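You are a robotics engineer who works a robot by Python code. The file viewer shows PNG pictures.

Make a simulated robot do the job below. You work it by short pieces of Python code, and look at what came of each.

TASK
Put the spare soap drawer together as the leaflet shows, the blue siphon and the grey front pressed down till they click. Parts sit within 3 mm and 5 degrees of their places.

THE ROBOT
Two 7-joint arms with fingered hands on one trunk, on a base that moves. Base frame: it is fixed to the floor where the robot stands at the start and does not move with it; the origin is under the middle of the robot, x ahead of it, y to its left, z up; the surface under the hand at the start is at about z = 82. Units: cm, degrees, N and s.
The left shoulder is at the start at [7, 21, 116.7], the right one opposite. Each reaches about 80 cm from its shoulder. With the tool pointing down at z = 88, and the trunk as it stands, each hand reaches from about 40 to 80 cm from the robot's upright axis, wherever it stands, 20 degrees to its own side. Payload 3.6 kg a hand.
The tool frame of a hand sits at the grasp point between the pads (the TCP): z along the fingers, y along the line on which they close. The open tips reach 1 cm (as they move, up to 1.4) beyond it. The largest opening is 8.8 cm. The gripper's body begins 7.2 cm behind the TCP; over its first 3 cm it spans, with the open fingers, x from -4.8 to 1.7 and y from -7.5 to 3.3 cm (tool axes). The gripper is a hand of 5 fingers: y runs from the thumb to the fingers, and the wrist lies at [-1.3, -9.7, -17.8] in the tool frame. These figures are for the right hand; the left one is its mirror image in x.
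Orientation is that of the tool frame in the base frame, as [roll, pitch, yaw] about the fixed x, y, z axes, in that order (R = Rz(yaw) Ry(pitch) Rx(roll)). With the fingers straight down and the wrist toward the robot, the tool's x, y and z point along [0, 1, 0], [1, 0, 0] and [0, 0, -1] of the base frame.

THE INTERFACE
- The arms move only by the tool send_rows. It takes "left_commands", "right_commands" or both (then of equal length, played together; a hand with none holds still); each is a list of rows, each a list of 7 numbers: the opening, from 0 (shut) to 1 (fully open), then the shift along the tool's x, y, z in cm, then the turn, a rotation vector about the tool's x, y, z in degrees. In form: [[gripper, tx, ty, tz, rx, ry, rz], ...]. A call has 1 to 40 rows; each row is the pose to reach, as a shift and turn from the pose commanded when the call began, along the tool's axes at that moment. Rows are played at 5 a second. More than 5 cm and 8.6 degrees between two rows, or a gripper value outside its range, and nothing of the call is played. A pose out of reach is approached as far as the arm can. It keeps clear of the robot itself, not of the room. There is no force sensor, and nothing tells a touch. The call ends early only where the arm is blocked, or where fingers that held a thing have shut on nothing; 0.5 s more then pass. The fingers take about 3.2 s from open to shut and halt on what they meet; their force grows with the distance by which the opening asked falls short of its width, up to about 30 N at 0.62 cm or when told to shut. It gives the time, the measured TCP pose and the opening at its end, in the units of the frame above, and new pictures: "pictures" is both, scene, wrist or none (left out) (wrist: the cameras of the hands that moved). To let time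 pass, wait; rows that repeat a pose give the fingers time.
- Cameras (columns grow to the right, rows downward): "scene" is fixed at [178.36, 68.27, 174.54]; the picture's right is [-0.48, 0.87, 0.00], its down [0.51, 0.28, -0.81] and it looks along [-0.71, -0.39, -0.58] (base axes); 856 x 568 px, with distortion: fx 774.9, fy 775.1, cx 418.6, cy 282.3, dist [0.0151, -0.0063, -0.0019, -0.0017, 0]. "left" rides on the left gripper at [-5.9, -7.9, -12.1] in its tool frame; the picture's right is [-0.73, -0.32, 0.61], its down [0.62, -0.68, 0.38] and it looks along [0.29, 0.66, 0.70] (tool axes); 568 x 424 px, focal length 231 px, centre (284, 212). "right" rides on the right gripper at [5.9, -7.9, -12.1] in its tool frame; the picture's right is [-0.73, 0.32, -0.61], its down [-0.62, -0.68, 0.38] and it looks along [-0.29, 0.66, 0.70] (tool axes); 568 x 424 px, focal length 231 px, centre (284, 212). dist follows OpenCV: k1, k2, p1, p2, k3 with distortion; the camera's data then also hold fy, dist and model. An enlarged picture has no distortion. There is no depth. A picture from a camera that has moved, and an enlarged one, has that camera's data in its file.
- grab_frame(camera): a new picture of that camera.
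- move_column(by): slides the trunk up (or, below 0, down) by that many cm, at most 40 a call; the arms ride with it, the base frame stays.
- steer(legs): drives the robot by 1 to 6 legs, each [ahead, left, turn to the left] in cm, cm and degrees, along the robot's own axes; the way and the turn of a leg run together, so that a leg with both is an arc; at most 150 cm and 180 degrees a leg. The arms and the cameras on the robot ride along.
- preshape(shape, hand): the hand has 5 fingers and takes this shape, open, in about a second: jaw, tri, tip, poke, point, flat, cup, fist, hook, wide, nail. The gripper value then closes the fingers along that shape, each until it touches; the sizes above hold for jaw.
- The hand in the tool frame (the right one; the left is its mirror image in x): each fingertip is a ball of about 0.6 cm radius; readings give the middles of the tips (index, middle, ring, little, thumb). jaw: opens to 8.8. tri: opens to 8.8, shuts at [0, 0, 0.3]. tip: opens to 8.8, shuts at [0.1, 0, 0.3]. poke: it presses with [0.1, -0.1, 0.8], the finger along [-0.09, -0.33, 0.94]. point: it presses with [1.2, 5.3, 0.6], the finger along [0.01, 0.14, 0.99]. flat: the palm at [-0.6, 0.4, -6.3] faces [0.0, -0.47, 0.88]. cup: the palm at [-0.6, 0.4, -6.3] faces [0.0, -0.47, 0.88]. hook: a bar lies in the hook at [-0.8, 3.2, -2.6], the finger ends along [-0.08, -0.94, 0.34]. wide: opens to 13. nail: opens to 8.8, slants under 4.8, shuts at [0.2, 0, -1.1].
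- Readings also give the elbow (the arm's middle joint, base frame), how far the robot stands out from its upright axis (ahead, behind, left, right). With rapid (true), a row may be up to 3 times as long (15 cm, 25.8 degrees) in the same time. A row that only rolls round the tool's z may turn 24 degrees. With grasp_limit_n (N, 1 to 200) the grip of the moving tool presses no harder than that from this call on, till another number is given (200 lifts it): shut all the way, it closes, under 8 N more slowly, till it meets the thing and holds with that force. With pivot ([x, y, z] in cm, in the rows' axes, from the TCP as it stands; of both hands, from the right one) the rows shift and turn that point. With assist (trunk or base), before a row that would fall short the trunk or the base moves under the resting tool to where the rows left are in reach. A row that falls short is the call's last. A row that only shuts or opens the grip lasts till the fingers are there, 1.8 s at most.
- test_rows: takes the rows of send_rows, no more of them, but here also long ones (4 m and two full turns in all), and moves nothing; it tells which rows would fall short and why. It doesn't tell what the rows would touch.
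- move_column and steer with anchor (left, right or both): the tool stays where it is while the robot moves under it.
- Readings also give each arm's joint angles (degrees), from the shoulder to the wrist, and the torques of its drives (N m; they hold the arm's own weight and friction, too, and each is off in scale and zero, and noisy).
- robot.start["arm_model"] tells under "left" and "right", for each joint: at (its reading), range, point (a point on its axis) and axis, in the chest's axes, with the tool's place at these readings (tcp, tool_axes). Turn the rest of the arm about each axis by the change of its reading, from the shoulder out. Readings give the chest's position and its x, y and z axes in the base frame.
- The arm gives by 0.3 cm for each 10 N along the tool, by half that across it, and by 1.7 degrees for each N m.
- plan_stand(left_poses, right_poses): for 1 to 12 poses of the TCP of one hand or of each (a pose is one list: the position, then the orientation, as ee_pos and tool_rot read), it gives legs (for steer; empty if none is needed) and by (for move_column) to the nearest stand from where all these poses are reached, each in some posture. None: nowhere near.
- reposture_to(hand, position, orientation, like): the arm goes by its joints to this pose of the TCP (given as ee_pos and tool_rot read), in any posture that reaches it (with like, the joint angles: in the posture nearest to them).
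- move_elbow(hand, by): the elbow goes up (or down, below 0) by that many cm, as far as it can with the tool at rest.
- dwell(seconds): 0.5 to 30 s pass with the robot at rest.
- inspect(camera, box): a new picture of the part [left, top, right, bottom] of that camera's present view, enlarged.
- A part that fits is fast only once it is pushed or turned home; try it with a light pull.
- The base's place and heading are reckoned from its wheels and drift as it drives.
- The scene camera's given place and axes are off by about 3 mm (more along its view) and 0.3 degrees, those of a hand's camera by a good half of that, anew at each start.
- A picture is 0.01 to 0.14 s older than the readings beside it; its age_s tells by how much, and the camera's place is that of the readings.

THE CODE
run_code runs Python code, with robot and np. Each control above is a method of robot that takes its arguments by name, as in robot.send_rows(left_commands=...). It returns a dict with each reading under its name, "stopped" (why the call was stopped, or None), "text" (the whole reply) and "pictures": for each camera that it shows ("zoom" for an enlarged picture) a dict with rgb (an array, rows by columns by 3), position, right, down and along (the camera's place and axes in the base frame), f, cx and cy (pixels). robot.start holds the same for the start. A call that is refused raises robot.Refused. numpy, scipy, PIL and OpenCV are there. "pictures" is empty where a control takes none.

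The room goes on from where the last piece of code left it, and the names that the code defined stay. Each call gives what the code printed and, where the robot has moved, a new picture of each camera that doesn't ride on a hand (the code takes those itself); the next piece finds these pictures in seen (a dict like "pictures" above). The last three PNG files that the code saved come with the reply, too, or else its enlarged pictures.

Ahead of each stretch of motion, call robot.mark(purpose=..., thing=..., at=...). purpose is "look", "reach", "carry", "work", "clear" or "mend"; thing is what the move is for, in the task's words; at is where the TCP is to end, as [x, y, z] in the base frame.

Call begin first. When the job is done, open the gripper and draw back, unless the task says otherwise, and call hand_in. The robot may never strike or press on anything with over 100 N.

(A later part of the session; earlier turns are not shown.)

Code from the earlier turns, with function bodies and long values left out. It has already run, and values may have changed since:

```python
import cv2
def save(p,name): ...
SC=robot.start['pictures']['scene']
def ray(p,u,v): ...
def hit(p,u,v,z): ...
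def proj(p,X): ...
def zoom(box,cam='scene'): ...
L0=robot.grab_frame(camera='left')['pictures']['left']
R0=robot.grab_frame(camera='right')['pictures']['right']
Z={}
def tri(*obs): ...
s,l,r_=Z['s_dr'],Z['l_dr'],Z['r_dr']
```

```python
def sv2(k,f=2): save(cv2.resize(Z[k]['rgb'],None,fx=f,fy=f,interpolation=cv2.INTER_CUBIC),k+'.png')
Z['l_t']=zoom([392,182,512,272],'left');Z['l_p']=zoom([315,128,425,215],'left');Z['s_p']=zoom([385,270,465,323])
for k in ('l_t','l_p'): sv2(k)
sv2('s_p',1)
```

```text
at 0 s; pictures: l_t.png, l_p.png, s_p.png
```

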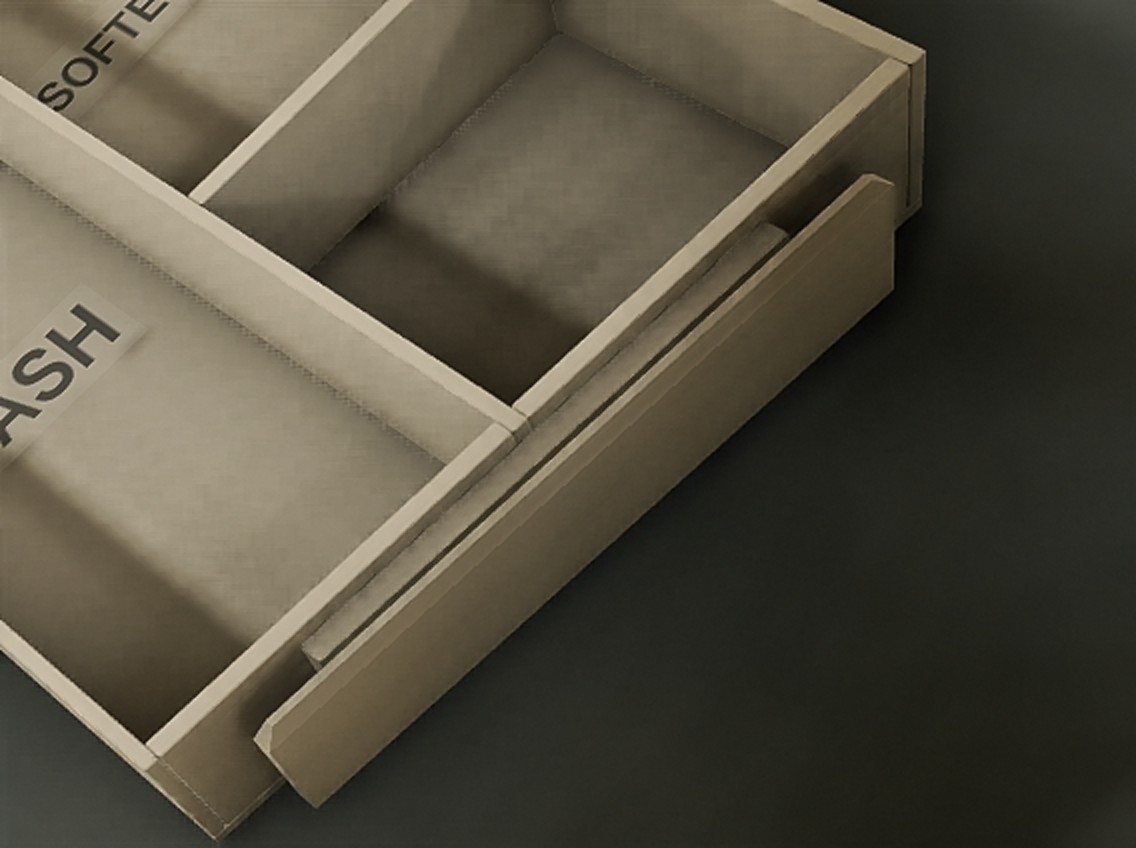

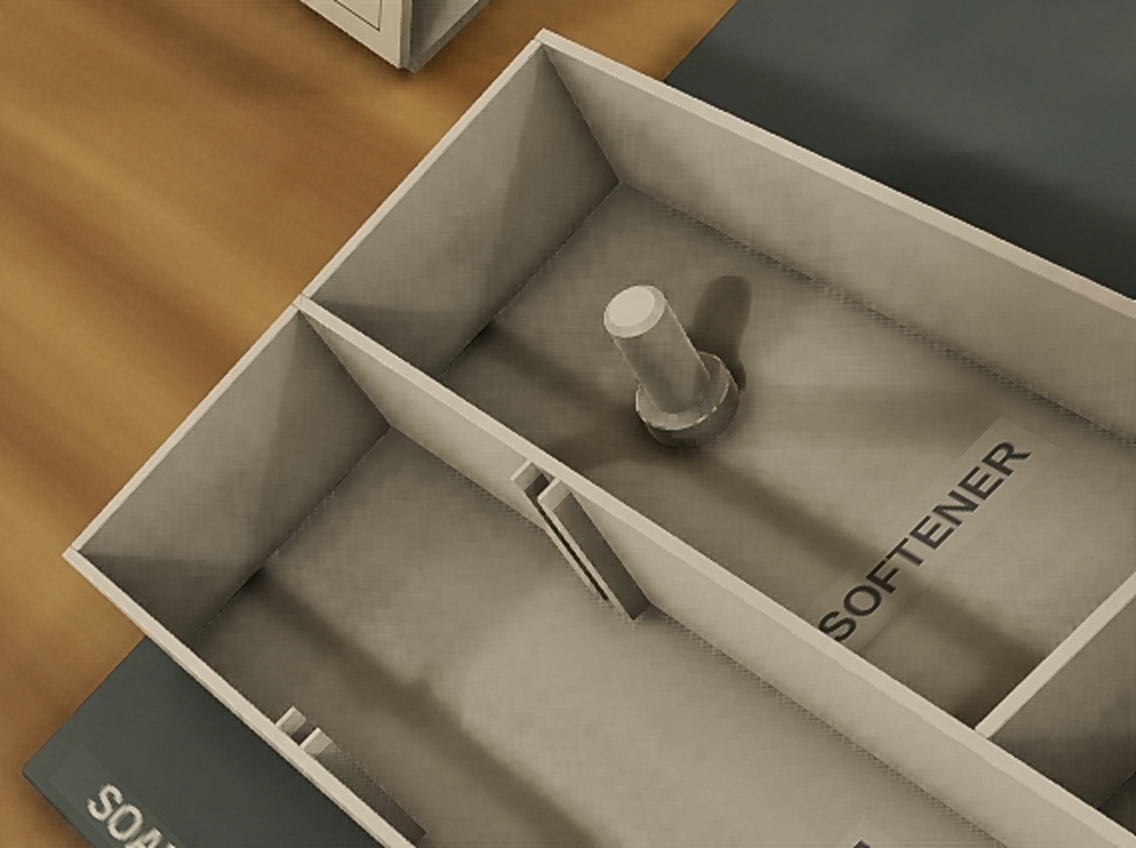

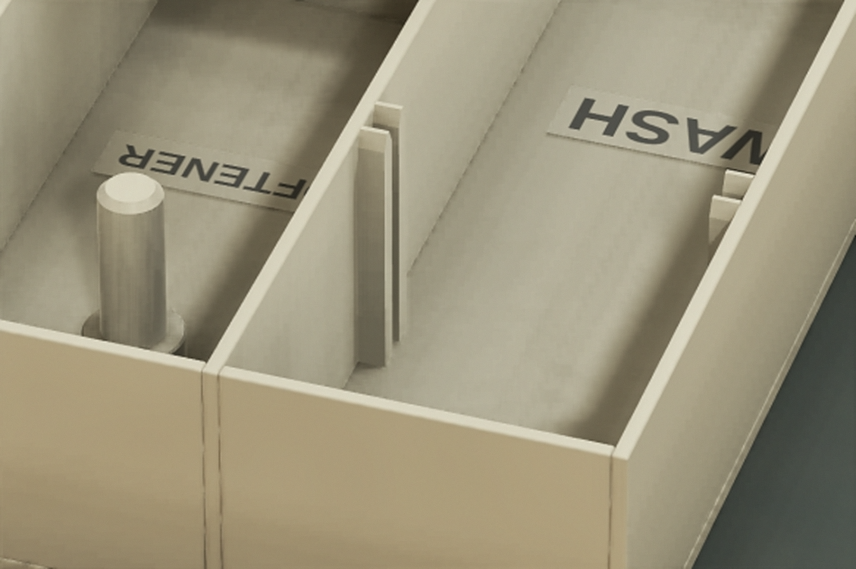

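```python
from scipy.spatial.transform import Rotation as Rot, Slerp
from scipy.optimize import least_squares
def Rz(a): 
    a=np.radians(a);return np.array([[np.cos(a),-np.sin(a),0],[np.sin(a),np.cos(a),0],[0,0,1]])
def corr(p,e):
    M=np.stack([p['right'],p['down'],p['along']],1)
    q=dict(p);q['position']=np.array(p['position'])+M@np.array(e[:3])
    M2=M@Rot.from_rotvec(np.radians(e[3:])).as_matrix()
    q['right'],q['down'],q['along']=M2.T
    return q
P0=dict(z0=(83.2,2),dx=(57.3,3),dy=(7.5,3),da=(10,5),L=(24,2),W=(14.75,2),H=(5.4,1),t=(0.3,.1),c=(5.8,1),pa=(18,2),pb=(-3.6,1),ph=(4.3,1),
  gx=(48,9),gy=(-17,9),ga=(20,30),gw=(6.8,1),gh=(5.3,1),gt=(.4,.2),
  bx=(48,9),by=(-4,9),ba=(10,30),bl=(6.7,1),bw=(4.4,1),bh=(4,1),
  yx=(45,9),yy=(14,9),ya=(10,30),yl=(5.4,1),yw=(6.7,1),yh=(5,1),
  fx=(70,9),fy=(-20,9),fa=(10,30),cw=(13,1),cd=(.8,.3),ch=(5,1),cth=(.4,.2),ciw=(10,1),csw=(12,1))
for c in 'slr':
    for i in range(6): P0[c+str(i)+'e']=(0,(0.3 if c=='s' else 0.18)*(2 if (c=='s' and i==2) else 1))
def D(P,a,b,z): return np.array([P['dx'],P['dy'],P['z0']])+Rz(P['da'])@np.array([a,b,z])
def G(P,a,b,z): return np.array([P['gx'],P['gy'],P['z0']])+Rz(P['ga'])@np.array([a,b,z])
def B(P,a,b,z): return np.array([P['bx'],P['by'],P['z0']])+Rz(P['ba'])@np.array([a,b,z])
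def Y(P,a,b,z): return np.array([P['yx'],P['yy'],P['z0']])+Rz(P['ya'])@np.array([a,b,z])
def F(P,a,b,z): return np.array([P['fx'],P['fy'],P['z0']])+Rz(P['fa'])@np.array([a,b,z])
OBS=[]
def ob(k,expr,u,v,sc=1,sig=1.0): OBS.append((k,compile(expr,expr,'eval'),u/sc,v/sc,sig))
for e,u,v in [('L,-W/2,H',133,350),('L,W/2,H',522,430),('0,W/2,H',700,82),('0,-W/2,H',350,19),('L,-W/2,0',139,466),('L,W/2,0',520,548),('0,W/2,0',694,193),('L,0,H',325,389),('0,0,H',522,50),('pa,pb,ph',287,302)]: ob('s_dr','D(P,%s)'%e,u,v)
for e,u,v in [('L,W/2,H',628,459),('L,0,H',210,374),('pa,pb,ph',131,187),('L-t,W/2-t,H',615,446),('L-t,t/2,H',223,365),('L-t,-t/2,H',207,362)]: ob('s_p','D(P,%s)'%e,u,v,1,1.5)
for e,u,v in [('L,-W/2,H',543,28),('L,W/2,H',62,554),('L,0,H',297,299),('pa,pb,ph',633,307),('L-t,-W/2+t,H',543,46),('L-t,W/2-t,H',84,553),('c+t,-t/2,H',974,729)]: ob('l_p','D(P,%s)'%e,u,v,2,.7)
for e,u,v in [('0,-W/2,H',927,51),('0,W/2,H',146,771),('t,-W/2+t,H',891,57),('t,W/2-t,H',146,742),('t,-t/2,H',512,404),('c,-t/2,H',203,205),('c+t,-t/2,H',188,194)]: ob('l_t','D(P,%s)'%e,u,v,2,.7)
for e,u,v in [('L,-W/2,H',504,58),('0,-W/2,H',86,277),('L,-W/2,0',487,156),('0,-W/2,0',113,394),('pa,pb,ph',339,49)]: ob('r_dr','D(P,%s)'%e,u,v)
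for e,u,v in [('gw/2,-gt/2,gh',273,267),('gw/2,gt/2,gh',287,270),('-gw/2,-gt/2,gh',407,102),('-gw/2,gt/2,gh',421,104)]: ob('s_g','G(P,%s)'%e,u,v,1,1.5)
for e,u,v in [('gw/2,gt/2,gh',781,65),('gw/2,-gt/2,gh',811,82),('-gw/2,gt/2,gh',299,681),('-gw/2,-gt/2,gh',336,697)]: ob('r_g','G(P,%s)'%e,u,v,2,.7)
for e,u,v in [('bl/2,-bw/2,bh',235,346),('bl/2,bw/2,bh',466,387),('-bl/2,bw/2,bh',587,204),('-bl/2,-bw/2,bh',364,167)]: ob('s_b','B(P,%s)'%e,u,v,1,1.5)
ob('r_b','B(P,bl/2,-bw/2,bh)',528,342,2,.7)
for e,u,v in [('yl/2,-yw/2,yh',220,254),('yl/2,yw/2,yh',562,318),('-yl/2,yw/2,yh',636,181),('-yl/2,-yw/2,yh',300,120)]: ob('s_y','Y(P,%s)'%e,u,v,1,1.5)
for e,u,v in [('yl/2,-yw/2,yh',524,56),('yl/2,yw/2,yh',107,385),('-yl/2,yw/2,yh',506,794),('-yl/2,-yw/2,yh',1007,435)]: ob('l_y','Y(P,%s)'%e,u,v,2,.8)
for e,u,v in [('cw/2,cd,ch',166,341),('-cw/2,cd,ch',1073,414),('-cw/2,0,ch',1110,375),('cw/2,cd,0',181,563),('-cw/2,cd,0',1002,683),('ciw/2,cd,0',250,572),('-ciw/2,cd,0',895,669),('ciw/2,cd,ch-cth',243,373),('-ciw/2,cd,ch-cth',947,434),('csw/2,cd,ch-cth',197,369),('-csw/2,cd,ch-cth',1017,441)]: ob('l_f','F(P,%s)'%e,u,v,2,1)
for e,u,v in [('cw/2,cd,ch',627,137),('-cw/2,cd,ch',415,520),('-cw/2,cd,0',316,660)]: ob('r_f','F(P,%s)'%e,u,v,2,1)
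for e,u,v in [('-cw/2,cd,ch',522,192),('-cw/2,cd,0',540,371),('-ciw/2,cd,0',518,401)]: ob('s_f','F(P,%s)'%e,u,v,1,1.5)
def camE(P,c): return [P[c+str(i)+'e'] for i in range(6)]
def CAM(P,k): return corr(Z[k],camE(P,k[0]))
def solve(P0,OBS,init=None,show=True):
    names=list(P0);mu=np.array([P0[n][0] for n in names],float);sg=np.array([P0[n][1] for n in names],float)
    def res(x):
        P=dict(zip(names,x));env=dict(globals());env.update(P);env['P']=P
        cams={k:CAM(P,k) for k in set(o[0] for o in OBS)}
        return np.concatenate([(proj(cams[k],eval(e,env))-[u,v])/s for k,e,u,v,s in OBS]+[(x-mu)/sg])
    x0=np.array([(init or {}).get(n,m) for n,m in zip(names,mu)])
    r=least_squares(res,x0,loss='soft_l1',f_scale=2)
    sd=np.sqrt(np.diag(np.linalg.inv(r.jac.T@r.jac)))
    if show:
        print(', '.join('%s=%.2f(%.2f)'%(n,a,b) for n,a,b in zip(names,r.x,sd)))
        for i,o in enumerate(OBS):
            if np.abs(r.fun[2*i:2*i+2]).max()>1.8: print(o[0],o[1].co_filename,(r.fun[2*i:2*i+2]*o[4]).round(1))
        print('rms',np.sqrt(np.mean(r.fun[:2*len(OBS)]**2)))
    return dict(zip(names,r.x))
P=solve(P0,OBS)
```

```text
z0=83.17(0.18), dx=57.27(0.13), dy=7.76(0.13), da=9.88(0.10), L=23.98(0.08), W=14.93(0.05), H=5.43(0.03), t=0.30(0.01), c=5.89(0.03), pa=17.97(0.06), pb=-3.66(0.02), ph=4.35(0.03), gx=51.42(0.13), gy=-15.51(0.14), ga=9.56(0.13), gw=6.90(0.03), gh=5.58(0.03), gt=0.29(0.01), bx=49.69(0.13), by=-5.52(0.13), ba=9.84(0.26), bl=6.83(0.06), bw=4.41(0.03), bh=3.75(0.03), yx=46.50(0.13), yy=12.83(0.14), ya=8.43(0.14), yl=5.43(0.02), yw=6.87(0.03), yh=4.98(0.04), fx=73.59(0.16), fy=-16.71(0.15), fa=11.23(0.15), cw=13.18(0.05), cd=0.65(0.03), ch=5.32(0.03), cth=0.55(0.03), ciw=10.42(0.05), csw=12.07(0.06), s0e=0.14(0.24), s1e=-0.22(0.23), s2e=-0.17(0.50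), s3e=-0.14(0.07), s4e=0.14(0.08), s5e=0.34(0.08), l0e=0.05(0.14), l1e=0.09(0.14), l2e=0.01(0.13), l3e=0.13(0.09), l4e=-0.02(0.09), l5e=-0.04(0.08), r0e=0.07(0.14), r1e=-0.04(0.15), r2e=0.09(0.13), r3e=-0.11(0.10), r4e=0.03(0.10), r5e=-0.06(0.10)
l_p D(P,L-t,W/2-t,H) [-1.9 -0.9]
r_dr D(P,L,-W/2,H) [2.  0.9]
rms 0.564546616469894
at 0 s; pictures: none, as the robot has not moved
```

```python
def frame(P,o):
    return np.array([P[o+'x'],P[o+'y'],P['z0']]),Rz(P[o+'a'])
def loc(o,k,u,v,sc,axis,val):
    t,R=frame(P,o);c,d=ray(CAM(P,k),u/sc,v/sc);c=R.T@(c-t);d=R.T@d
    return (c+d*(val-c[axis])/d[axis]).round(2)
def tril(o,*obs):
    t,R=frame(P,o);X,e=tri(*[(CAM(P,k),u/sc,v/sc) for k,u,v,sc in obs]);return (R.T@(X-t)).round(2),e
print('guide back rib top at wall',loc('d','s_p',359,127,1,1,.15),'front rib',loc('d','s_p',376,102,1,1,.15),'bottom',loc('d','s_p',360,362,1,1,.15))
print('guide l: back rib at wall',loc('d','l_p',528,461,2,1,.15),loc('d','l_p',534,465,2,1,.15),'front rib',loc('d','l_p',555,478,2,1,.15),loc('d','l_p',561,482,2,1,.15))
print('rib tip back',tril('d',('s_p',385,132,1),('l_p',511,478,2)),'front',tril('d',('s_p',403,105,1),('l_p',543,501,2)))
print('outer rib back',tril('d',('s_p',711,198,1),('l_p',293,707,2)),'front',tril('d',('s_p',726,169,1),('l_p',326,734,2)))
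print('rib bottoms',loc('d','s_p',385,367,1,2,.3),loc('d','s_p',391,358,1,2,.3),loc('d','s_p',400,342,1,2,.3),loc('d','s_p',405,333,1,2,.3),loc('d','l_p',634,620,2,2,.3))
print('floor corners',loc('d','l_p',620,183,2,0,P['L']-.3),loc('d','l_t',556,32,2,0,P['c']))
print('neck',loc('d','l_t',302,647,2,0,0),loc('d','l_t',769,222,2,0,0))
for z in (4.3,4.4,4.5,4.6,4.75): print(z,[tuple(loc('d','l_t',u,v,2,2,z)) for u,v in [(319,661),(788,234),(254,739),(270,754),(894,184),(268,719),(273,724),(866,173),(876,175)]])
for a in (-.6,-.7,-.8):print(a,[tuple(loc('d','l_t',u,v,2,0,a)) for u,v in [(316,808),(894,288),(270,754),(894,184)]])
print('plate',tril('d',('l_t',894,288,2),('r_dr',40,370,1)),tril('d',('l_t',894,184,2),('r_dr',15,278,1)))
print('green knob',[tuple(loc('g','s_g',u,v,1,0,1.6)) for u,v in [(287,150),(340,152),(292,215),(340,222)]], 'plate bottom',[tuple(loc('g','s_g',u,v,1,0,3.45)) for u,v in [(294,499),(307,501),(305,511)]])
print('green knob top',[tuple(loc('g','r_g',u,v,2,2,7.1)) for u,v in [(520,272),(668,335),(705,160),(485,455)]])
print('blue knob',[tuple(loc('b','s_b',u,v,1,0,1.5)) for u,v in [(357,213),(415,222),(360,306),(416,314)]],[tuple(loc('b','s_b',u,v,1,2,3.75)) for u,v in [(360,306),(416,316),(467,240)]],'tube',[tuple(loc('b','s_b',u,v,1,0,0)) for u,v in [(364,440),(468,445)]])
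print('yellow bar',[tuple(loc('y','s_y',u,v,1,0,2.7)) for u,v in [(366,210),(423,219),(364,277),(420,287)]])
print('front',[tuple(loc('f','l_f',u,v,2,1,0)) for u,v in [(78,213),(108,514),(1130,262),(1130,653)]])
print('front',tril('f',('r_f',458,570,2),('s_f',522,78,1)),tril('f',('r_f',538,618,2),('s_f',463,67,1)),tril('f',('r_f',722,50,2),('l_f',78,213,2)),tril('f',('r_f',782,97,2),('l_f',146,137,2)))
print([tuple(loc('f','r_f',u,v,2,2,0)) for u,v in [(311,750),(390,798)]])
```

```text
guide back rib top at wall [16.54  0.15  5.57] front rib [15.6   0.15  5.48] bottom [16.54  0.15  0.31]
guide l: back rib at wall [16.57  0.15  5.26] [16.4   0.15  5.25] front rib [15.78  0.15  5.31] [15.62  0.15  5.31]
rib tip back (array([16.43,  0.62,  5.48]), [0.02, 0.02]) front (array([15.51,  0.65,  5.46]), [0.02, 0.02])
outer rib back (array([16.45,  6.69,  5.46]), [0.03, 0.03]) front (array([15.46,  6.67,  5.4 ]), [0.03, 0.03])
rib bottoms [16.51  0.62  0.3 ] [16.23  0.64  0.3 ] [15.72  0.64  0.3 ] [15.43  0.64  0.3 ] [15.45  0.63  0.3 ]
floor corners [23.68 -7.13  0.41] [ 5.89 -7.08  0.5 ]
neck [0.   4.48 4.74] [ 0.   -4.57  4.61]
4.3 [(np.float64(-0.18), np.float64(4.45), np.float64(4.3)), (np.float64(-0.21), np.float64(-4.65), np.float64(4.3)), (np.float64(-0.38), np.float64(6.0), np.float64(4.3)), (np.float64(-0.69), np.float64(6.02), np.float64(4.3)), (np.float64(-0.67), np.float64(-5.99), np.float64(4.3)), (np.float64(-0.3), np.float64(5.63), np.float64(4.3)), (np.float64(-0.4), np.float64(5.64), np.float64(4.3)), (np.float64(-0.31), np.float64(-5.95), np.float64(4.3)), (np.float64(-0.42), np.float64(-5.99), np.float64(4.3))]
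4.4 [(np.float64(-0.21), np.float64(4.46), np.float64(4.4)), (np.float64(-0.23), np.float64(-4.62), np.float64(4.4)), (np.float64(-0.41), np.float64(6.01), np.float64(4.4)), (np.float64(-0.72), np.float64(6.03), np.float64(4.4)), (np.float64(-0.7), np.float64(-5.96), np.float64(4.4)), (np.float64(-0.33), np.float64(5.64), np.float64(4.4)), (np.float64(-0.43), np.float64(5.65), np.float64(4.4)), (np.float64(-0.34), np.float64(-5.92), np.float64(4.4)), (np.float64(-0.45), np.float64(-5.96), np.float64(4.4))]
4.5 [(np.float64(-0.24), np.float64(4.47), np.float64(4.5)), (np.float64(-0.26), np.float64(-4.59), np.float64(4.5)), (np.float64(-0.44), np.float64(6.01), np.float64(4.5)), (np.float64(-0.74), np.float64(6.03), np.float64(4.5)), (np.float64(-0.73), np.float64(-5.92), np.float64(4.5)), (np.float64(-0.36), np.float64(5.64), np.float64(4.5)), (np.float64(-0.46), np.float64(5.65), np.float64(4.5)), (np.float64(-0.37), np.float64(-5.88), np.float64(4.5)), (np.float64(-0.48), np.float64(-5.92), np.float64(4.5))]
4.6 [(np.float64(-0.27), np.float64(4.48), np.float64(4.6)), (np.float64(-0.29), np.float64(-4.55), np.float64(4.6)), (np.float64(-0.46), np.float64(6.02), np.float64(4.6)), (np.float64(-0.77), np.float64(6.04), np.float64(4.6)), (np.float64(-0.75), np.float64(-5.89), np.float64(4.6)), (np.float64(-0.39), np.float64(5.65), np.float64(4.6)), (np.float64(-0.49), np.float64(5.66), np.float64(4.6)), (np.float64(-0.39), np.float64(-5.85), np.float64(4.6)), (np.float64(-0.5), np.float64(-5.88), np.float64(4.6))]
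4.75 [(np.float64(-0.31), np.float64(4.49), np.float64(4.75)), (np.float64(-0.34), np.float64(-4.5), np.float64(4.75)), (np.float64(-0.51), np.float64(6.03), np.float64(4.75)), (np.float64(-0.81), np.float64(6.04), np.float64(4.75)), (np.float64(-0.8), np.float64(-5.83), np.float64(4.75)), (np.float64(-0.43), np.float64(5.66), np.float64(4.75)), (np.float64(-0.53), np.float64(5.67), np.float64(4.75)), (np.float64(-0.44), np.float64(-5.79), np.float64(4.75)), (np.float64(-0.55), np.float64(-5.83), np.float64(4.75))]
-0.6 [(np.float64(-0.6), np.float64(6.0), np.float64(0.04)), (np.float64(-0.6), np.float64(-6.1), np.float64(0.02)), (np.float64(-0.6), np.float64(6.0), np.float64(3.98)), (np.float64(-0.6), np.float64(-6.09), np.float64(4.05))]
-0.7 [(np.float64(-0.7), np.float64(6.02), np.float64(0.43)), (np.float64(-0.7), np.float64(-5.97), np.float64(0.42)), (np.float64(-0.7), np.float64(6.02), np.float64(4.34)), (np.float64(-0.7), np.float64(-5.96), np.float64(4.41))]
-0.8 [(np.float64(-0.8), np.float64(6.04), np.float64(0.83)), (np.float64(-0.8), np.float64(-5.84), np.float64(0.81)), (np.float64(-0.8), np.float64(6.04), np.float64(4.7)), (np.float64(-0.8), np.float64(-5.82), np.float64(4.77))]
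plate (array([-0.71, -5.98,  0.37]), [0.02, 0.02]) (array([-0.66, -5.99,  4.37]), [0.03, 0.03])
green knob [(np.float64(1.6), np.float64(-0.55), np.float64(7.1)), (np.float64(1.6), np.float64(0.57), np.float64(7.26)), (np.float64(1.6), np.float64(-0.52), np.float64(5.66)), (np.float64(1.6), np.float64(0.49), np.float64(5.69))] plate bottom [(np.float64(3.45), np.float64(0.01), np.float64(0.36)), (np.float64(3.45), np.float64(0.29), np.float64(0.37)), (np.float64(3.45), np.float64(0.24), np.float64(0.12))]
green knob top [(np.float64(-0.08), np.float64(0.57), np.float64(7.1)), (np.float64(-0.04), np.float64(-0.64), np.float64(7.1)), (np.float64(1.57), np.float64(-0.02), np.float64(7.1)), (np.float64(-1.62), np.float64(-0.08), np.float64(7.1))]
blue knob [(np.float64(1.5), np.float64(-0.52), np.float64(5.78)), (np.float64(1.5), np.float64(0.59), np.float64(5.79)), (np.float64(1.5), np.float64(-0.5), np.float64(3.83)), (np.float64(1.5), np.float64(0.58), np.float64(3.87))] [(np.float64(1.37), np.float64(-0.55), np.float64(3.75)), (np.float64(1.38), np.float64(0.54), np.float64(3.75)), (np.float64(-1.47), np.float64(0.52), np.float64(3.75))] tube [(np.float64(0.0), np.float64(-1.03), np.float64(-0.01)), (np.float64(0.0), np.float64(1.02), np.float64(0.29))]
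yellow bar [(np.float64(2.7), np.float64(-0.57), np.float64(6.57)), (np.float64(2.7), np.float64(0.57), np.float64(6.6)), (np.float64(2.7), np.float64(-0.54), np.float64(5.06)), (np.float64(2.7), np.float64(0.59), np.float64(5.07))]
front [(np.float64(8.6), np.float64(0.0), np.float64(7.34)), (np.float64(8.62), np.float64(0.0), np.float64(0.19)), (np.float64(-6.44), np.float64(0.0), np.float64(7.21)), (np.float64(-7.75), np.float64(0.0), np.float64(0.2))]
front (array([-8.75, -0.17,  7.22]), [0.02, 0.02]) (array([-8.74, -1.74,  7.27]), [0.0, 0.0]) (array([ 8.7 , -0.1 ,  7.24]), [0.0, 0.0]) (array([ 8.66, -1.73,  7.28]), [0.0, 0.0])
[(np.float64(-8.57), np.float64(-0.1), np.float64(0.0)), (np.float64(-8.65), np.float64(-1.86), np.float64(0.0))]
at 0 s; pictures: none, as the robot has not moved
```

```python
Z['s_0']=SC;Z['l_0']=L0;Z['r_0']=R0
for k,u,v in [('s_0',547,226),('s_0',337,192),('r_0',158,383),('r_0',0,359),('s_0',67,515)]: print(k,hit(CAM(P,k),u,v,82.6).round(1))
for u,v in [(580,315),(570,355),(545,385),(528,398)]: print('base',hit(CAM(P,'s_0'),u,v,22).round(1))
print('leaflet',[tri((CAM(P,'s_0'),351,348),(CAM(P,'l_0'),353,134))], hit(CAM(P,'s_0'),211,526,82.6), hit(CAM(P,'r_0'),243,104,82.6))
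def pose(X,h): return [float(x) for x in X]+[180,0,float((90+h+180)%360-180)]
gp=G(P,0,0,6.8);gq=D(P,16,3.66,7.1);bp=B(P,0,0,5.3);bq=D(P,17.97,-3.66,6.3);yp=Y(P,0,0,6.3);yq=D(P,3.1,-3.66,6.6);fp=F(P,0,-.9,6.3);fq=D(P,-1.65,0,6.3)
up=np.array([0,0,7])
print(gp,gq,bp,bq,yp,yq,fp,fq)
LP=[pose(gp,-80.4),pose(gq,9.9),pose(gq+up,9.9),pose(bp,-80.2),pose(bq,9.9),pose(bq+up,9.9),pose(yp,-81.6),pose(yq,-80.1)]
RP=[pose(fp,101.2),pose(fp+up,101.2),pose(fq,9.9),pose(fq+up,9.9)]
RP2=[pose(gp,99.6),pose(gq,9.9),pose(gq+up,9.9),pose(bp,99.8),pose(bq,9.9),pose(bq+up,9.9)]
print(robot.plan_stand(left_poses=LP)['text'])
print(robot.plan_stand(right_poses=RP)['text'])
print(robot.plan_stand(left_poses=LP,right_poses=RP)['text'])
print(robot.plan_stand(right_poses=RP+RP2)['text'])
zoom([440,230,700,440]);
```

```text
s_0 [33.3 21.8 82.6]
s_0 [ 42.8 -28.6  82.6]
r_0 [ 41.9 -29.2  82.6]
r_0 [ 39.1 -16.1  82.6]
s_0 [140.3 -10.1  82.6]
base [-16.3  20.   22. ]
base [ 3.6 23.7 22. ]
base [19.3 21.9 22. ]
base [26.5 19.6 22. ]
leaflet [(array([90.34,  5.85, 82.94]), [0.09, 0.09])] [131.99667411   9.23973538  82.6       ] [ 91.55204526 -13.20010194  82.6       ]
[ 51.41717775 -15.50894875  89.96803669] [72.40831826 14.11197341 90.26803669] [49.68697851 -5.51989133 88.46803669] [75.60497076  7.23849447 89.46803669] [46.49788352 12.83163052 89.46803669] [60.95545352  4.68730954 89.76803669] [ 73.76757962 -17.58992194  89.46803669] [55.64795225  7.4781034  89.46803669]
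legs: [[7.5, -7.5, 0.0], [0.0, 0.0, -15.0]]
by: 0.0
legs: [[7.5, -15.0, 0.0], [0.0, 0.0, 60.0]]
by: 0.0
legs: None
by: None
legs: [[7.5, -15.0, 0.0], [0.0, 0.0, 60.0]]
by: 0.0
at 0 s; pictures: scene, 040_zoom.png
```

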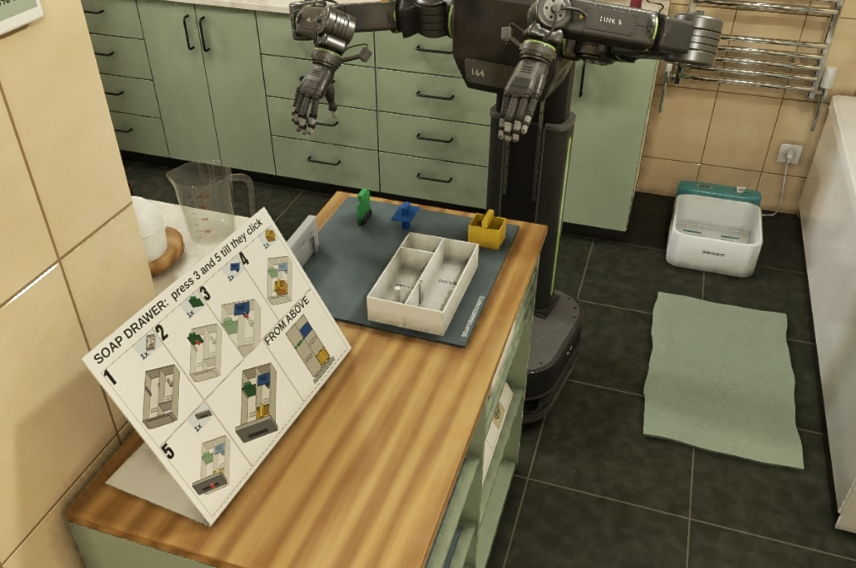

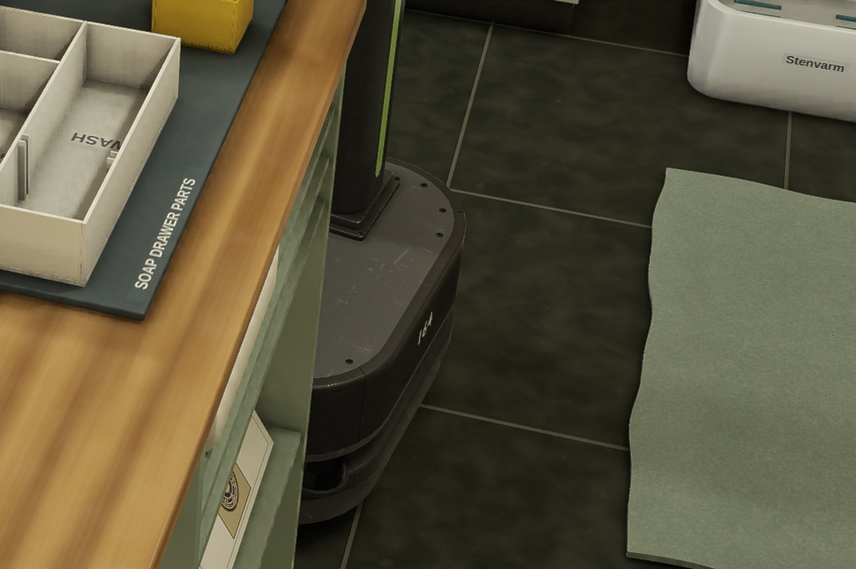

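```python
AM=robot.start['arm_model']
def rv(ax,a):
    x,y,z=ax;K=np.array([[0,-z,y],[z,0,-x],[-y,x,0]]);return np.eye(3)+np.sin(a)*K+(1-np.cos(a))*K@K
def fk(hand,q,full=False):
    m=AM[hand];R=np.eye(3);t=np.zeros(3);pts=[];axs=[]
    for i in range(7):
        ax=np.array(m['axis'][i]);ax=ax/np.linalg.norm(ax);p=np.array(m['point'][i])
        pts.append(R@p+t);axs.append(R@ax)
        Ri=rv(ax,np.radians(q[i]-m['at'][i]));t=t+R@(p-Ri@p);R=R@Ri
    X=R@np.array(m['tcp'])+t;T=R@np.array(m['tool_axes']).T
    return (X,T,np.array(pts),np.array(axs)) if full else (X,T)
def TR(h,tx=0,ty=0):
    return Rz(h)@np.array([[0,1,0],[1,0,0],[0,0,-1.]])@Rot.from_euler('YX',[ty,tx],degrees=True).as_matrix()
def ik(hand,X,T,st=(0,0,0,0),q0=None,mg=3):
    Rb=Rz(st[2]);c=np.array([st[0]+.2,st[1]-.1,116.7+st[3]])
    Xc=Rb.T@(X-c);Tc=Rb.T@T;rg=np.array(AM[hand]['range']);lo=rg[:,0]+mg;hi=rg[:,1]-mg
    lo[3]=25
    q0=np.clip(AM[hand]['at'] if q0 is None else q0,lo+.1,hi-.1)
    def f(q):
        x,t=fk(hand,q);return np.r_[x-Xc,Rot.from_matrix(t@Tc.T).as_rotvec()*30,(q-q0)*.001]
    r=least_squares(f,q0,bounds=(lo,hi),max_nfev=60)
    return r.x,np.linalg.norm(r.fun[:6])
for h in ('left','right'):
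    for q4 in (2,15,25,40,60):
        q=list(AM[h]['at']);q[3]=q4;_,_,p,_=fk(h,q,True);print(h,q4,np.linalg.norm(p[5]-p[1]).round(1),end='; ')
print()
def ev(hand,lst,st):
    q=None
    print(hand,st)
    for n,X,T in lst:
        q,e=ik(hand,X,T,st,q);print('  ',n,q.round(0),round(e,2),(Rz(st[2])@fk(hand,q,True)[2][3]+[st[0],st[1],116.7+st[3]]).round(0))
LL=[('gp',gp,TR(-80.4)),('gq',gq,TR(9.9)),('bp',bp,TR(-80.2)),('bq',bq,TR(9.9)),('yp',yp,TR(-81.6)),('yp+',yp+up,TR(-81.6)),('yq',yq,TR(-80.1))]
RR=[('gp',gp,TR(99.6)),('gq',gq,TR(9.9)),('bp',bp,TR(99.8)),('bq',bq,TR(9.9)),('yp',yp,TR(98.4)),('yq',yq,TR(99.9)),('fp',fp,TR(101.2)),('fq',fq,TR(9.9)),('fq+',fq+up,TR(9.9))]
ev('left',LL,(0,0,0,0));ev('left',LL,(6,0,0,0));ev('right',RR,(7,-7,45,0));ev('right',RR,(6,-5,60,0))
for zz in (26,30,34):
    print(zz,[tuple(hit(CAM(P,'s_0'),440+130+(u-428)/2.71,335+(v-284)/2.71,zz)[:2].round(0).tolist()) for u,v in [(390,158),(440,178),(466,212),(458,250),(395,355),(362,380),(315,388)]])
```

```text
left 2 59.9; left 15 60.0; left 25 59.6; left 40 58.2; left 60 54.7; right 2 59.9; right 15 60.1; right 25 59.6; right 40 58.2; right 60 54.7; 
left (0, 0, 0, 0)
   gp [ 78.   3. -90.  70.  90. -50. -18.] 0.0 [ 37.  20. 110.]
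   gq [ 83.  16. -94.  49.  59. -56.  54.] 0.0 [ 37.  27. 113.]
   bp [ 73.  22. -87.  89.  85. -51. -17.] 0.0 [ 35.  30. 109.]
   bq [  84.   -1. -105.   25.   72.  -49.   49.] 1.51 [ 37.  17. 113.]
   yp [ 76.  54. -89. 106. 101. -51. -37.] 0.0 [ 27.  44. 112.]
   yp+ [ 83.  55. -86. 109. 105. -58. -33.] 0.0 [ 27.  44. 114.]
   yq [ 77.  22. -85.  60. 108. -59. -52.] 0.0 [ 36.  30. 111.]
left (6, 0, 0, 0)
   gp [ 82.   8. -96.  87.  82. -45.  -0.] 0.0 [ 43.  22. 112.]
   gq [ 83.  28. -94.  75.  51. -63.  68.] 0.0 [ 41.  33. 113.]
   bp [ 76.  26. -93. 104.  77. -47.  -2.] 0.0 [ 41.  32. 110.]
   bq [ 81.  12. -92.  56.  52. -62.  65.] 0.0 [ 43.  25. 112.]
   yp [ 69.  61. -84. 120.  92. -51. -28.] 0.0 [ 29.  46. 111.]
   yp+ [ 76.  62. -79. 123.  99. -58. -25.] 0.0 [ 29.  47. 113.]
   yq [ 74.  32. -82.  82.  98. -57. -38.] 0.0 [ 39.  35. 109.]
right (7, -7, 45, 0)
   gp [  95.  123. -112.  131.  107.  -54.  -57.] 0.0 [ 36. -46. 114.]
   gq [ 84.  50. -97.  89.  49. -72.  85.] 0.0 [ 57. -17. 114.]
   bp [  82.  102. -108.  136.   91.  -37.  -29.] 0.0 [ 46. -41. 116.]
   bq [ 81.  60. -95.  91.  48. -66.  79.] 0.0 [ 57. -23. 114.]
   yp [  83.   63. -102.  127.   65.  -42.   19.] 0.0 [ 57. -24. 114.]
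   yq [ 79.  77. -94. 107. 104. -44. -35.] 0.0 [ 54. -31. 115.]
   fp [ 77.  89. -95.  72. 135. -67. -89.] 0.0 [ 50. -37. 116.]
   fq [ 110.   50. -135.  130.   47.  -78.  125.] 0.0 [ 57. -18. 122.]
   fq+ [ 125.   50. -136.  133.   59.  -78.  120.] 0.0 [ 55. -20. 127.]
right (6, -5, 60, 0)
   gp [  71.  144. -108.  127.  130.  -46.  -87.] 0.0 [ 34. -39. 124.]
   gq [ 77.  78. -91. 102.  46. -71.  86.] 0.0 [ 57. -17. 115.]
   bp [  98.  138. -118.  137.   97.  -52.  -49.] 0.0 [ 37. -39. 112.]
   bq [  97.   88. -115.  102.   48.  -61.   80.] 0.0 [ 56. -22. 116.]
   yp [  94.   93. -117.  138.   64.  -39.   15.] 0.0 [ 55. -24. 116.]
   yq [ 105.  107. -119.  114.  105.  -49.  -43.] 0.0 [ 51. -30. 114.]
   fp [ 106.  113. -114.   68.  126.  -78.  -93.] 0.0 [ 48. -32. 113.]
   fq [-35. 106.   4. 141.  39. -78. 124.] 0.13 [ 57. -18. 122.]
   fq+ [-14. 124.  -6. 141.  58. -65. 123.] 1.61 [ 53. -16. 133.]
26 [(-21.0, 10.0), (-20.0, 16.0), (-15.0, 21.0), (-8.0, 23.0), (12.0, 23.0), (18.0, 21.0), (21.0, 17.0)]
30 [(-15.0, 11.0), (-14.0, 18.0), (-10.0, 22.0), (-3.0, 24.0), (17.0, 24.0), (22.0, 22.0), (25.0, 19.0)]
34 [(-10.0, 13.0), (-9.0, 19.0), (-5.0, 24.0), (2.0, 25.0), (21.0, 25.0), (26.0, 24.0), (30.0, 20.0)]
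at 0 s; pictures: none, as the robot has not moved
```

```python
print('white thing',tri((CAM(P,'s_0'),140,205),(CAM(P,'r_0'),380,160)))
for zz in (72,76,80,84):
    print(zz,'counter corner',hit(CAM(P,'r_0'),274,244,zz).round(0),hit(CAM(P,'r_0'),311,107,zz).round(0),'scene edge',hit(CAM(P,'s_0'),135,196,zz).round(0),hit(CAM(P,'s_0'),250,217,zz).round(0),'jug',hit(CAM(P,'s_0'),212,235,zz).round(0),hit(CAM(P,'s_0'),200,170,zz+17).round(0))
RR=[('gq+',gq+up,TR(9.9)),('gq',gq,TR(9.9)),('bp',bp,TR(99.8)),('bq',bq,TR(9.9)),('yp',yp,TR(98.4)),('yq',yq,TR(99.9)),('fp',fp,TR(101.2)),('fp+',fp+up,TR(101.2)),('fq+',fq+up,TR(9.9)),('fq',fq,TR(9.9))]
for st in [(5,-5,30,0),(4,0,35,0),(5,-5,25,0),(4,0,35,6),(4,-3,32,6),(2,0,45,5),(0,0,50,5)]: ev('right',RR,st)
ev('right',[('gp',gp,TR(99.6)),('gp',gp+up,TR(99.6))],(0,0,0,0))
```

```text
white thing (array([ 89.  , -42.42,  98.52]), [0.16, 0.16])
72 counter corner [ 74. -40.  72.] [140. -29.  72.] scene edge [ 55. -86.  72.] [ 49. -52.  72.] jug [ 60. -55.  72.] [ 59. -56.  89.]
76 counter corner [ 71. -38.  76.] [131. -28.  76.] scene edge [ 60. -80.  76.] [ 54. -47.  76.] jug [ 65. -50.  76.] [ 64. -50.  93.]
80 counter corner [ 68. -36.  80.] [122. -27.  80.] scene edge [ 64. -74.  80.] [ 59. -43.  80.] jug [ 69. -45.  80.] [ 70. -45.  97.]
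84 counter corner [ 65. -34.  84.] [114. -27.  84.] scene edge [ 69. -68.  84.] [ 64. -38.  84.] jug [ 74. -41.  84.] [ 76. -39. 101.]
right (5, -5, 30, 0)
   gq+ [ 82.  27. -79.  71.  47. -78.  65.] 0.0 [ 52. -16. 113.]
   gq [ 75.  26. -81.  69.  43. -71.  68.] 0.0 [ 51. -15. 110.]
   bp [ 61.  79. -80. 124.  95. -45. -34.] 0.0 [ 43. -42. 113.]
   bq [ 73.  36. -79.  72.  45. -67.  63.] 0.0 [ 51. -21. 110.]
   yp [ 68.  45. -82. 114.  73. -53.  -0.] 0.0 [ 50. -26. 108.]
   yq [ 65.  53. -71.  91.  98. -59. -40.] 0.0 [ 49. -30. 109.]
   fp [ 73.  61. -80.  50. 124. -78. -89.] 0.0 [ 49. -33. 112.]
   fp+ [  97.   63. -109.   54.  137.  -78.  -88.] 0.0 [ 49. -34. 118.]
   fq+ [ 109.   39. -117.  120.   58.  -78.  107.] 0.0 [ 51. -23. 124.]
   fq [ 101.   37. -121.  117.   48.  -75.  113.] 0.0 [ 52. -21. 120.]
right (4, 0, 35, 0)
   gq+ [ 80.  45. -79.  85.  49. -78.  67.] 0.0 [ 52. -16. 113.]
   gq [ 74.  44. -81.  82.  44. -71.  70.] 0.0 [ 52. -16. 111.]
   bp [ 73.  96. -96. 125. 107. -42. -50.] 0.0 [ 39. -39. 116.]
   bq [ 75.  53. -85.  82.  49. -63.  65.] 0.0 [ 51. -20. 112.]
   yp [ 71.  62. -87. 123.  77. -46.  -3.] 0.0 [ 49. -25. 112.]
   yq [ 67.  69. -78.  97. 108. -54. -48.] 0.0 [ 48. -29. 112.]
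   fp [  87.   69. -111.   45.  144.  -78. -102.] 0.0 [ 48. -28. 115.]
   fp+ [ 117.   68. -144.   52.  154.  -78. -100.] 0.42 [ 48. -29. 121.]
   fq+ [ 115.   56. -124.  130.   55.  -78.  105.] 0.0 [ 50. -23. 123.]
   fq [ 105.   54. -128.  127.   43.  -74.  112.] 0.0 [ 51. -21. 120.]
right (5, -5, 25, 0)
   gq+ [ 82.  18. -78.  64.  46. -76.  62.] 0.0 [ 50. -15. 113.]
   gq [ 75.  17. -80.  61.  42. -70.  64.] 0.0 [ 49. -15. 110.]
   bp [ 58.  71. -74. 121.  93. -50. -33.] 0.0 [ 42. -42. 111.]
   bq [ 71.  26. -73.  65.  41. -68.  57.] 0.0 [ 50. -20. 108.]
   yp [ 64.  37. -76. 109.  73. -58.  -5.] 0.0 [ 48. -26. 106.]
   yq [ 63.  43. -65.  86.  94. -64. -42.] 0.0 [ 48. -29. 107.]
   fp [ 79.  51. -90.  43. 129. -78. -92.] 0.0 [ 48. -32. 113.]
   fp+ [  98.   52. -115.   48.  144.  -78.  -91.] 0.0 [ 48. -33. 119.]
   fq+ [ 106.   33. -113.  115.   58.  -78.  104.] 0.0 [ 50. -23. 123.]
   fq [  98.   31. -117.  113.   49.  -75.  109.] 0.0 [ 51. -22. 119.]
right (4, 0, 35, 6)
   gq+ [ 71.  43. -75.  83.  43. -74.  67.] 0.0 [ 51. -16. 116.]
   gq [ 65.  41. -77.  77.  38. -66.  70.] 0.0 [ 51. -15. 113.]
   bp [ 55.  90. -89. 120. 106. -33. -55.] 0.0 [ 41. -37. 121.]
   bq [ 61.  49. -74.  77.  40. -60.  63.] 0.0 [ 50. -19. 113.]
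   yp [ 58.  60. -82. 118.  70. -43.  -6.] 0.0 [ 49. -25. 114.]
   yq [ 53.  65. -70.  92. 104. -51. -52.] 0.0 [ 47. -28. 115.]
   fp [  69.   63.  -93.   35.  141.  -78. -108.] 0.0 [ 49. -26. 117.]
   fp+ [  91.   69. -116.   46.  146.  -78. -102.] 0.0 [ 48. -28. 122.]
   fq+ [  99.   57. -119.  128.   43.  -78.  107.] 0.0 [ 51. -22. 125.]
   fq [  90.   53. -122.  122.   33.  -73.  113.] 0.0 [ 51. -20. 121.]
right (4, -3, 32, 6)
   gq+ [ 74.  33. -77.  73.  42. -73.  66.] 0.0 [ 51. -15. 116.]
   gq [ 68.  30. -79.  68.  38. -66.  69.] 0.0 [ 50. -14. 113.]
   bp [ 50.  81. -80. 118.  97. -37. -44.] 0.0 [ 42. -39. 118.]
   bq [ 62.  38. -70.  69.  37. -62.  60.] 0.0 [ 49. -19. 111.]
   yp [ 57.  49. -78. 112.  69. -48.  -6.] 0.0 [ 48. -25. 111.]
   yq [ 54.  55. -66.  88.  98. -55. -49.] 0.0 [ 47. -28. 112.]
   fp [  66.   57.  -81.   35.  130.  -78. -102.] 0.0 [ 49. -28. 116.]
   fp+ [ 83.  63. -99.  46. 136. -78. -96.] 0.0 [ 48. -31. 120.]
   fq+ [  97.   46. -116.  121.   46.  -78.  108.] 0.0 [ 51. -22. 125.]
   fq [  89.   43. -119.  115.   37.  -74.  113.] 0.0 [ 51. -21. 121.]
right (2, 0, 45, 5)
   gq+ [ 69.  59. -72.  88.  46. -73.  68.] 0.0 [ 51. -16. 116.]
   gq [ 62.  57. -75.  84.  41. -65.  72.] 0.0 [ 51. -15. 114.]
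   bp [  83.  106. -117.  120.  111.  -36.  -63.] 0.0 [ 39. -36. 121.]
   bq [ 77.  65. -99.  82.  49. -51.  72.] 0.0 [ 51. -18. 118.]
   yp [  77.   75. -105.  123.   74.  -32.   -4.] 0.0 [ 49. -23. 119.]
   yq [ 72.  81. -95.  95. 120. -43. -61.] 0.0 [ 48. -26. 119.]
   fp [  76.   74. -118.   33.  161.  -78. -115.] 0.31 [ 49. -23. 118.]
   fp+ [ 113.   80. -144.   46.  153.  -78. -107.] 0.67 [ 48. -26. 122.]
   fq+ [ 108.   74. -127.  132.   43.  -78.  103.] 0.0 [ 50. -23. 123.]
   fq [  98.   69. -130.  127.   32.  -72.  112.] 0.0 [ 51. -20. 122.]
right (0, 0, 50, 5)
   gq+ [ 67.  66. -72.  87.  48. -70.  67.] 0.0 [ 50. -15. 117.]
   gq [ 61.  64. -74.  83.  43. -62.  71.] 0.0 [ 50. -14. 115.]
   bp [  97.  116. -125.  117.  110.  -44.  -65.] 0.0 [ 35. -35. 119.]
   bq [  84.   71. -109.   80.   53.  -46.   72.] 0.0 [ 50. -17. 119.]
   yp [  83.   83. -112.  122.   80.  -29.  -10.] 0.0 [ 48. -23. 120.]
   yq [  81.   87. -107.   92.  127.  -43.  -68.] 0.0 [ 47. -25. 120.]
   fp [  69.   79. -111.   31.  161.  -78. -117.] 1.55 [ 48. -22. 118.]
   fp+ [ 116.   86. -144.   43.  149.  -78. -107.] 2.11 [ 47. -24. 121.]
   fq+ [ 112.   84. -130.  132.   42.  -77.   97.] 0.0 [ 47. -24. 122.]
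   fq [ 102.   78. -134.  126.   31.  -69.  109.] 0.0 [ 49. -21. 121.]
right (0, 0, 0, 0)
   gp [ 64.  43. -67.  84. 105. -76. -66.] 0.0 [ 29. -40. 107.]
   gp [ 76.  45. -73.  86. 112. -78. -62.] 0.0 [ 30. -41. 112.]
at 0 s; pictures: none, as the robot has not moved
```

```python
def meas(r,h='right'): return np.array(r[h+'_ee_pos'],float),Rot.from_euler('xyz',r[h+'_tool_rot'],degrees=True).as_matrix()
S=dict(r=robot.start,g=1.0);S['X'],S['T']=meas(robot.start)
def mkrows(wps,g=None,v=2.5,w=7.0,ease=True,blend=0,nmin=2):
    Xs=[S['X']]+[np.array(a,float) for a,b in wps];Ts=[S['T']]+[b for a,b in wps]
    d=[max(np.linalg.norm(Xs[i+1]-Xs[i])/v,np.degrees(Rot.from_matrix(Ts[i].T@Ts[i+1]).magnitude())/w,1e-3) for i in range(len(wps))]
    c=np.r_[0,np.cumsum(d)];n=max(nmin,int(np.ceil(c[-1]))+(2 if ease else 0))
    sp=np.ones(n)
    if ease and n>=4: sp[[0,-1]]=.35;sp[[1,-2]]=.7
    u=np.cumsum(sp)/sp.sum()*c[-1];u=np.minimum(u,c[-1]);sl=Slerp(c,Rot.from_matrix(np.array(Ts)));Xs=np.array(Xs)
    g=S['g'] if g is None else g;rows=[]
    for i,a in enumerate(u):
        b=min(blend,a,c[-1]-a);aa=np.clip(a+np.linspace(-b,b,7),0,c[-1])
        X=np.array([np.interp(aa,c,Xs[:,j]).mean() for j in range(3)]);T=sl(aa).mean().as_matrix()
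        rows.append([float(S['g']+(g-S['g'])*(i+1)/n)]+(S['T'].T@(X-S['X'])).tolist()+np.degrees(Rot.from_matrix(S['T'].T@T).as_rotvec()).tolist())
    return rows
def rep(r):
    print('t',r['t'],'stopped',r['stopped'],'pos',r['right_ee_pos'],'rot',r['right_tool_rot'],'w',r['right_gripper_width'],'cmd',S['X'].round(2))
    print('  q',r['right_joint angles'],'tq',r['right_joint torques'],'chest',r['chest position'])
def go(wps,g=None,kw={},**k):
    rows=mkrows(wps,g,**k);r=robot.send_rows(right_commands=rows,**kw)
    S['X']=np.array(wps[-1][0],float);S['T']=wps[-1][1];S['g']=rows[-1][0];S['r']=r;rep(r)
    if r['stopped']: print(r['text']);raise RuntimeError('stopped')
    return r
def grip(g,n=1,**kw):
    r=robot.send_rows(right_commands=[[g,0,0,0,0,0,0]]*n,**kw);S['g']=g;S['r']=r;rep(r);print('  tips',r['right_fingertips']);return r
def test(wps,**k):
    t=robot.test_rows(right_commands=mkrows(wps,**k));print(t['text']);return t
ez=np.array([0,0,1.])
Tg=TR(P['ga']+90);Xg=G(P,0,0,6.85)+Tg[:,0]*0.15
t=test([(Xg+5*ez,Tg),(Xg+3*ez,Tg),(Xg,Tg),(Xg+9*ez,Tg)]);print({k:v for k,v in t.items() if k!='text'})
```

```text
every row is in reach
right fingertips at the last pose, as now bent (base frame): [[50.0, -10.8, 99.0], [51.3, -10.4, 98.9], [52.7, -10.2, 99.2], [54.0, -10.2, 100.8], [52.1, -20.4, 99.1]]
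{'stopped': None, 'every row is in reach': '', 'right fingertips at the last pose, as now bent (base frame)': [[50.0, -10.8, 99.0], [51.3, -10.4, 98.9], [52.7, -10.2, 99.2], [54.0, -10.2, 100.8], [52.1, -20.4, 99.1]], 'pictures': {}}
at 0 s; pictures: scene
```

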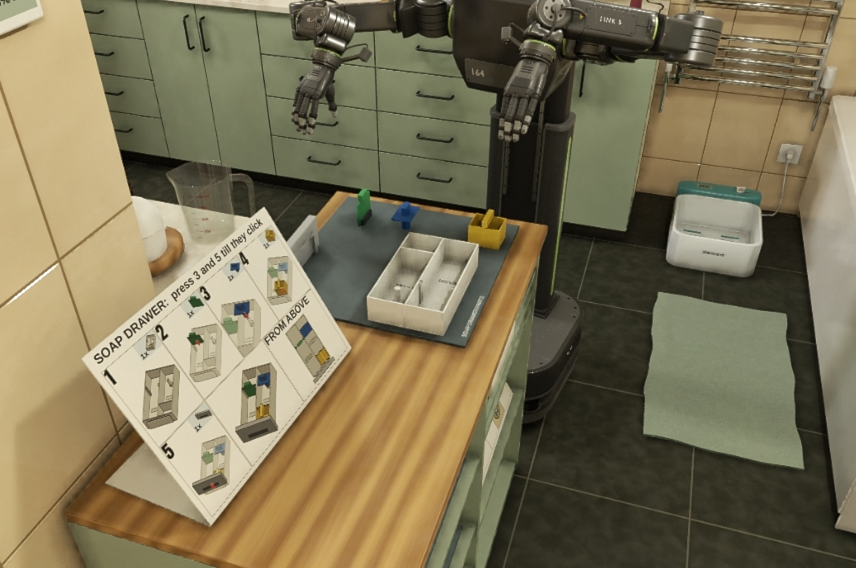

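```python
robot.mark(purpose='reach',thing='green divider',at=Xg.tolist())
r=robot.preshape(shape='tri',hand='right');print(r['right_fingertips'])
r=go([(Xg+6*ez,Tg),(Xg+2.5*ez,Tg)],g=0.4,blend=1);print(r['right_fingertips'])
CN={'s':'scene','l':'left','r':'right'}
def look(k,X,half,f=None,sv=True):
    cam=CN[k[0]];p=robot.grab_frame(camera=cam)['pictures'][cam];h,w=p['rgb'].shape[:2]
    if X is not None:
        u,v=proj(corr(p,camE(P,k[0])),X);hv=half*h/w
        u=min(max(u,half),w-half);v=min(max(v,hv),h-hv)
        p=zoom([int(u-half),int(v-hv),int(u+half),int(v+hv)],cam)
    p['tool']=meas(S['r']);p['ep']=S.get('ep',0);Z[k]=p
    if sv: sv2(k,f or (1 if cam=='scene' else 2))
look('r_1',None,0);look('r_g1',G(P,0,0,6),95);look('s_g1',G(P,0,0,7),68)
```

```text
[[0.68, 4.95, 0.22], [-0.71, 4.94, 0.35], [-2.04, -0.72, -4.26], [-3.11, -0.71, -4.68], [-0.01, -5.06, -0.01]]
t 5.9 stopped None pos [51.08, -15.47, 92.71] rot [180.0, -0.1, -170.6] w 3.58 cmd [ 51.27 -15.53  92.52]
  q [77.2, 46.8, -81.9, 87.6, 114.5, -70.6, -65.5] tq [14.42, 1.91, 5.8, 1.55, 0.36, 0.22, -0.09] chest [0.26, -0.06, 116.69]
[[0.68, 2.3, 0.3], [-0.82, 2.41, 0.29], [-2.12, -0.6, -4.71], [-3.12, -0.76, -5.23], [-0.05, -2.39, 0.21]]
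at 6 s; pictures: scene, r_1.png, r_g1.png, s_g1.png
```

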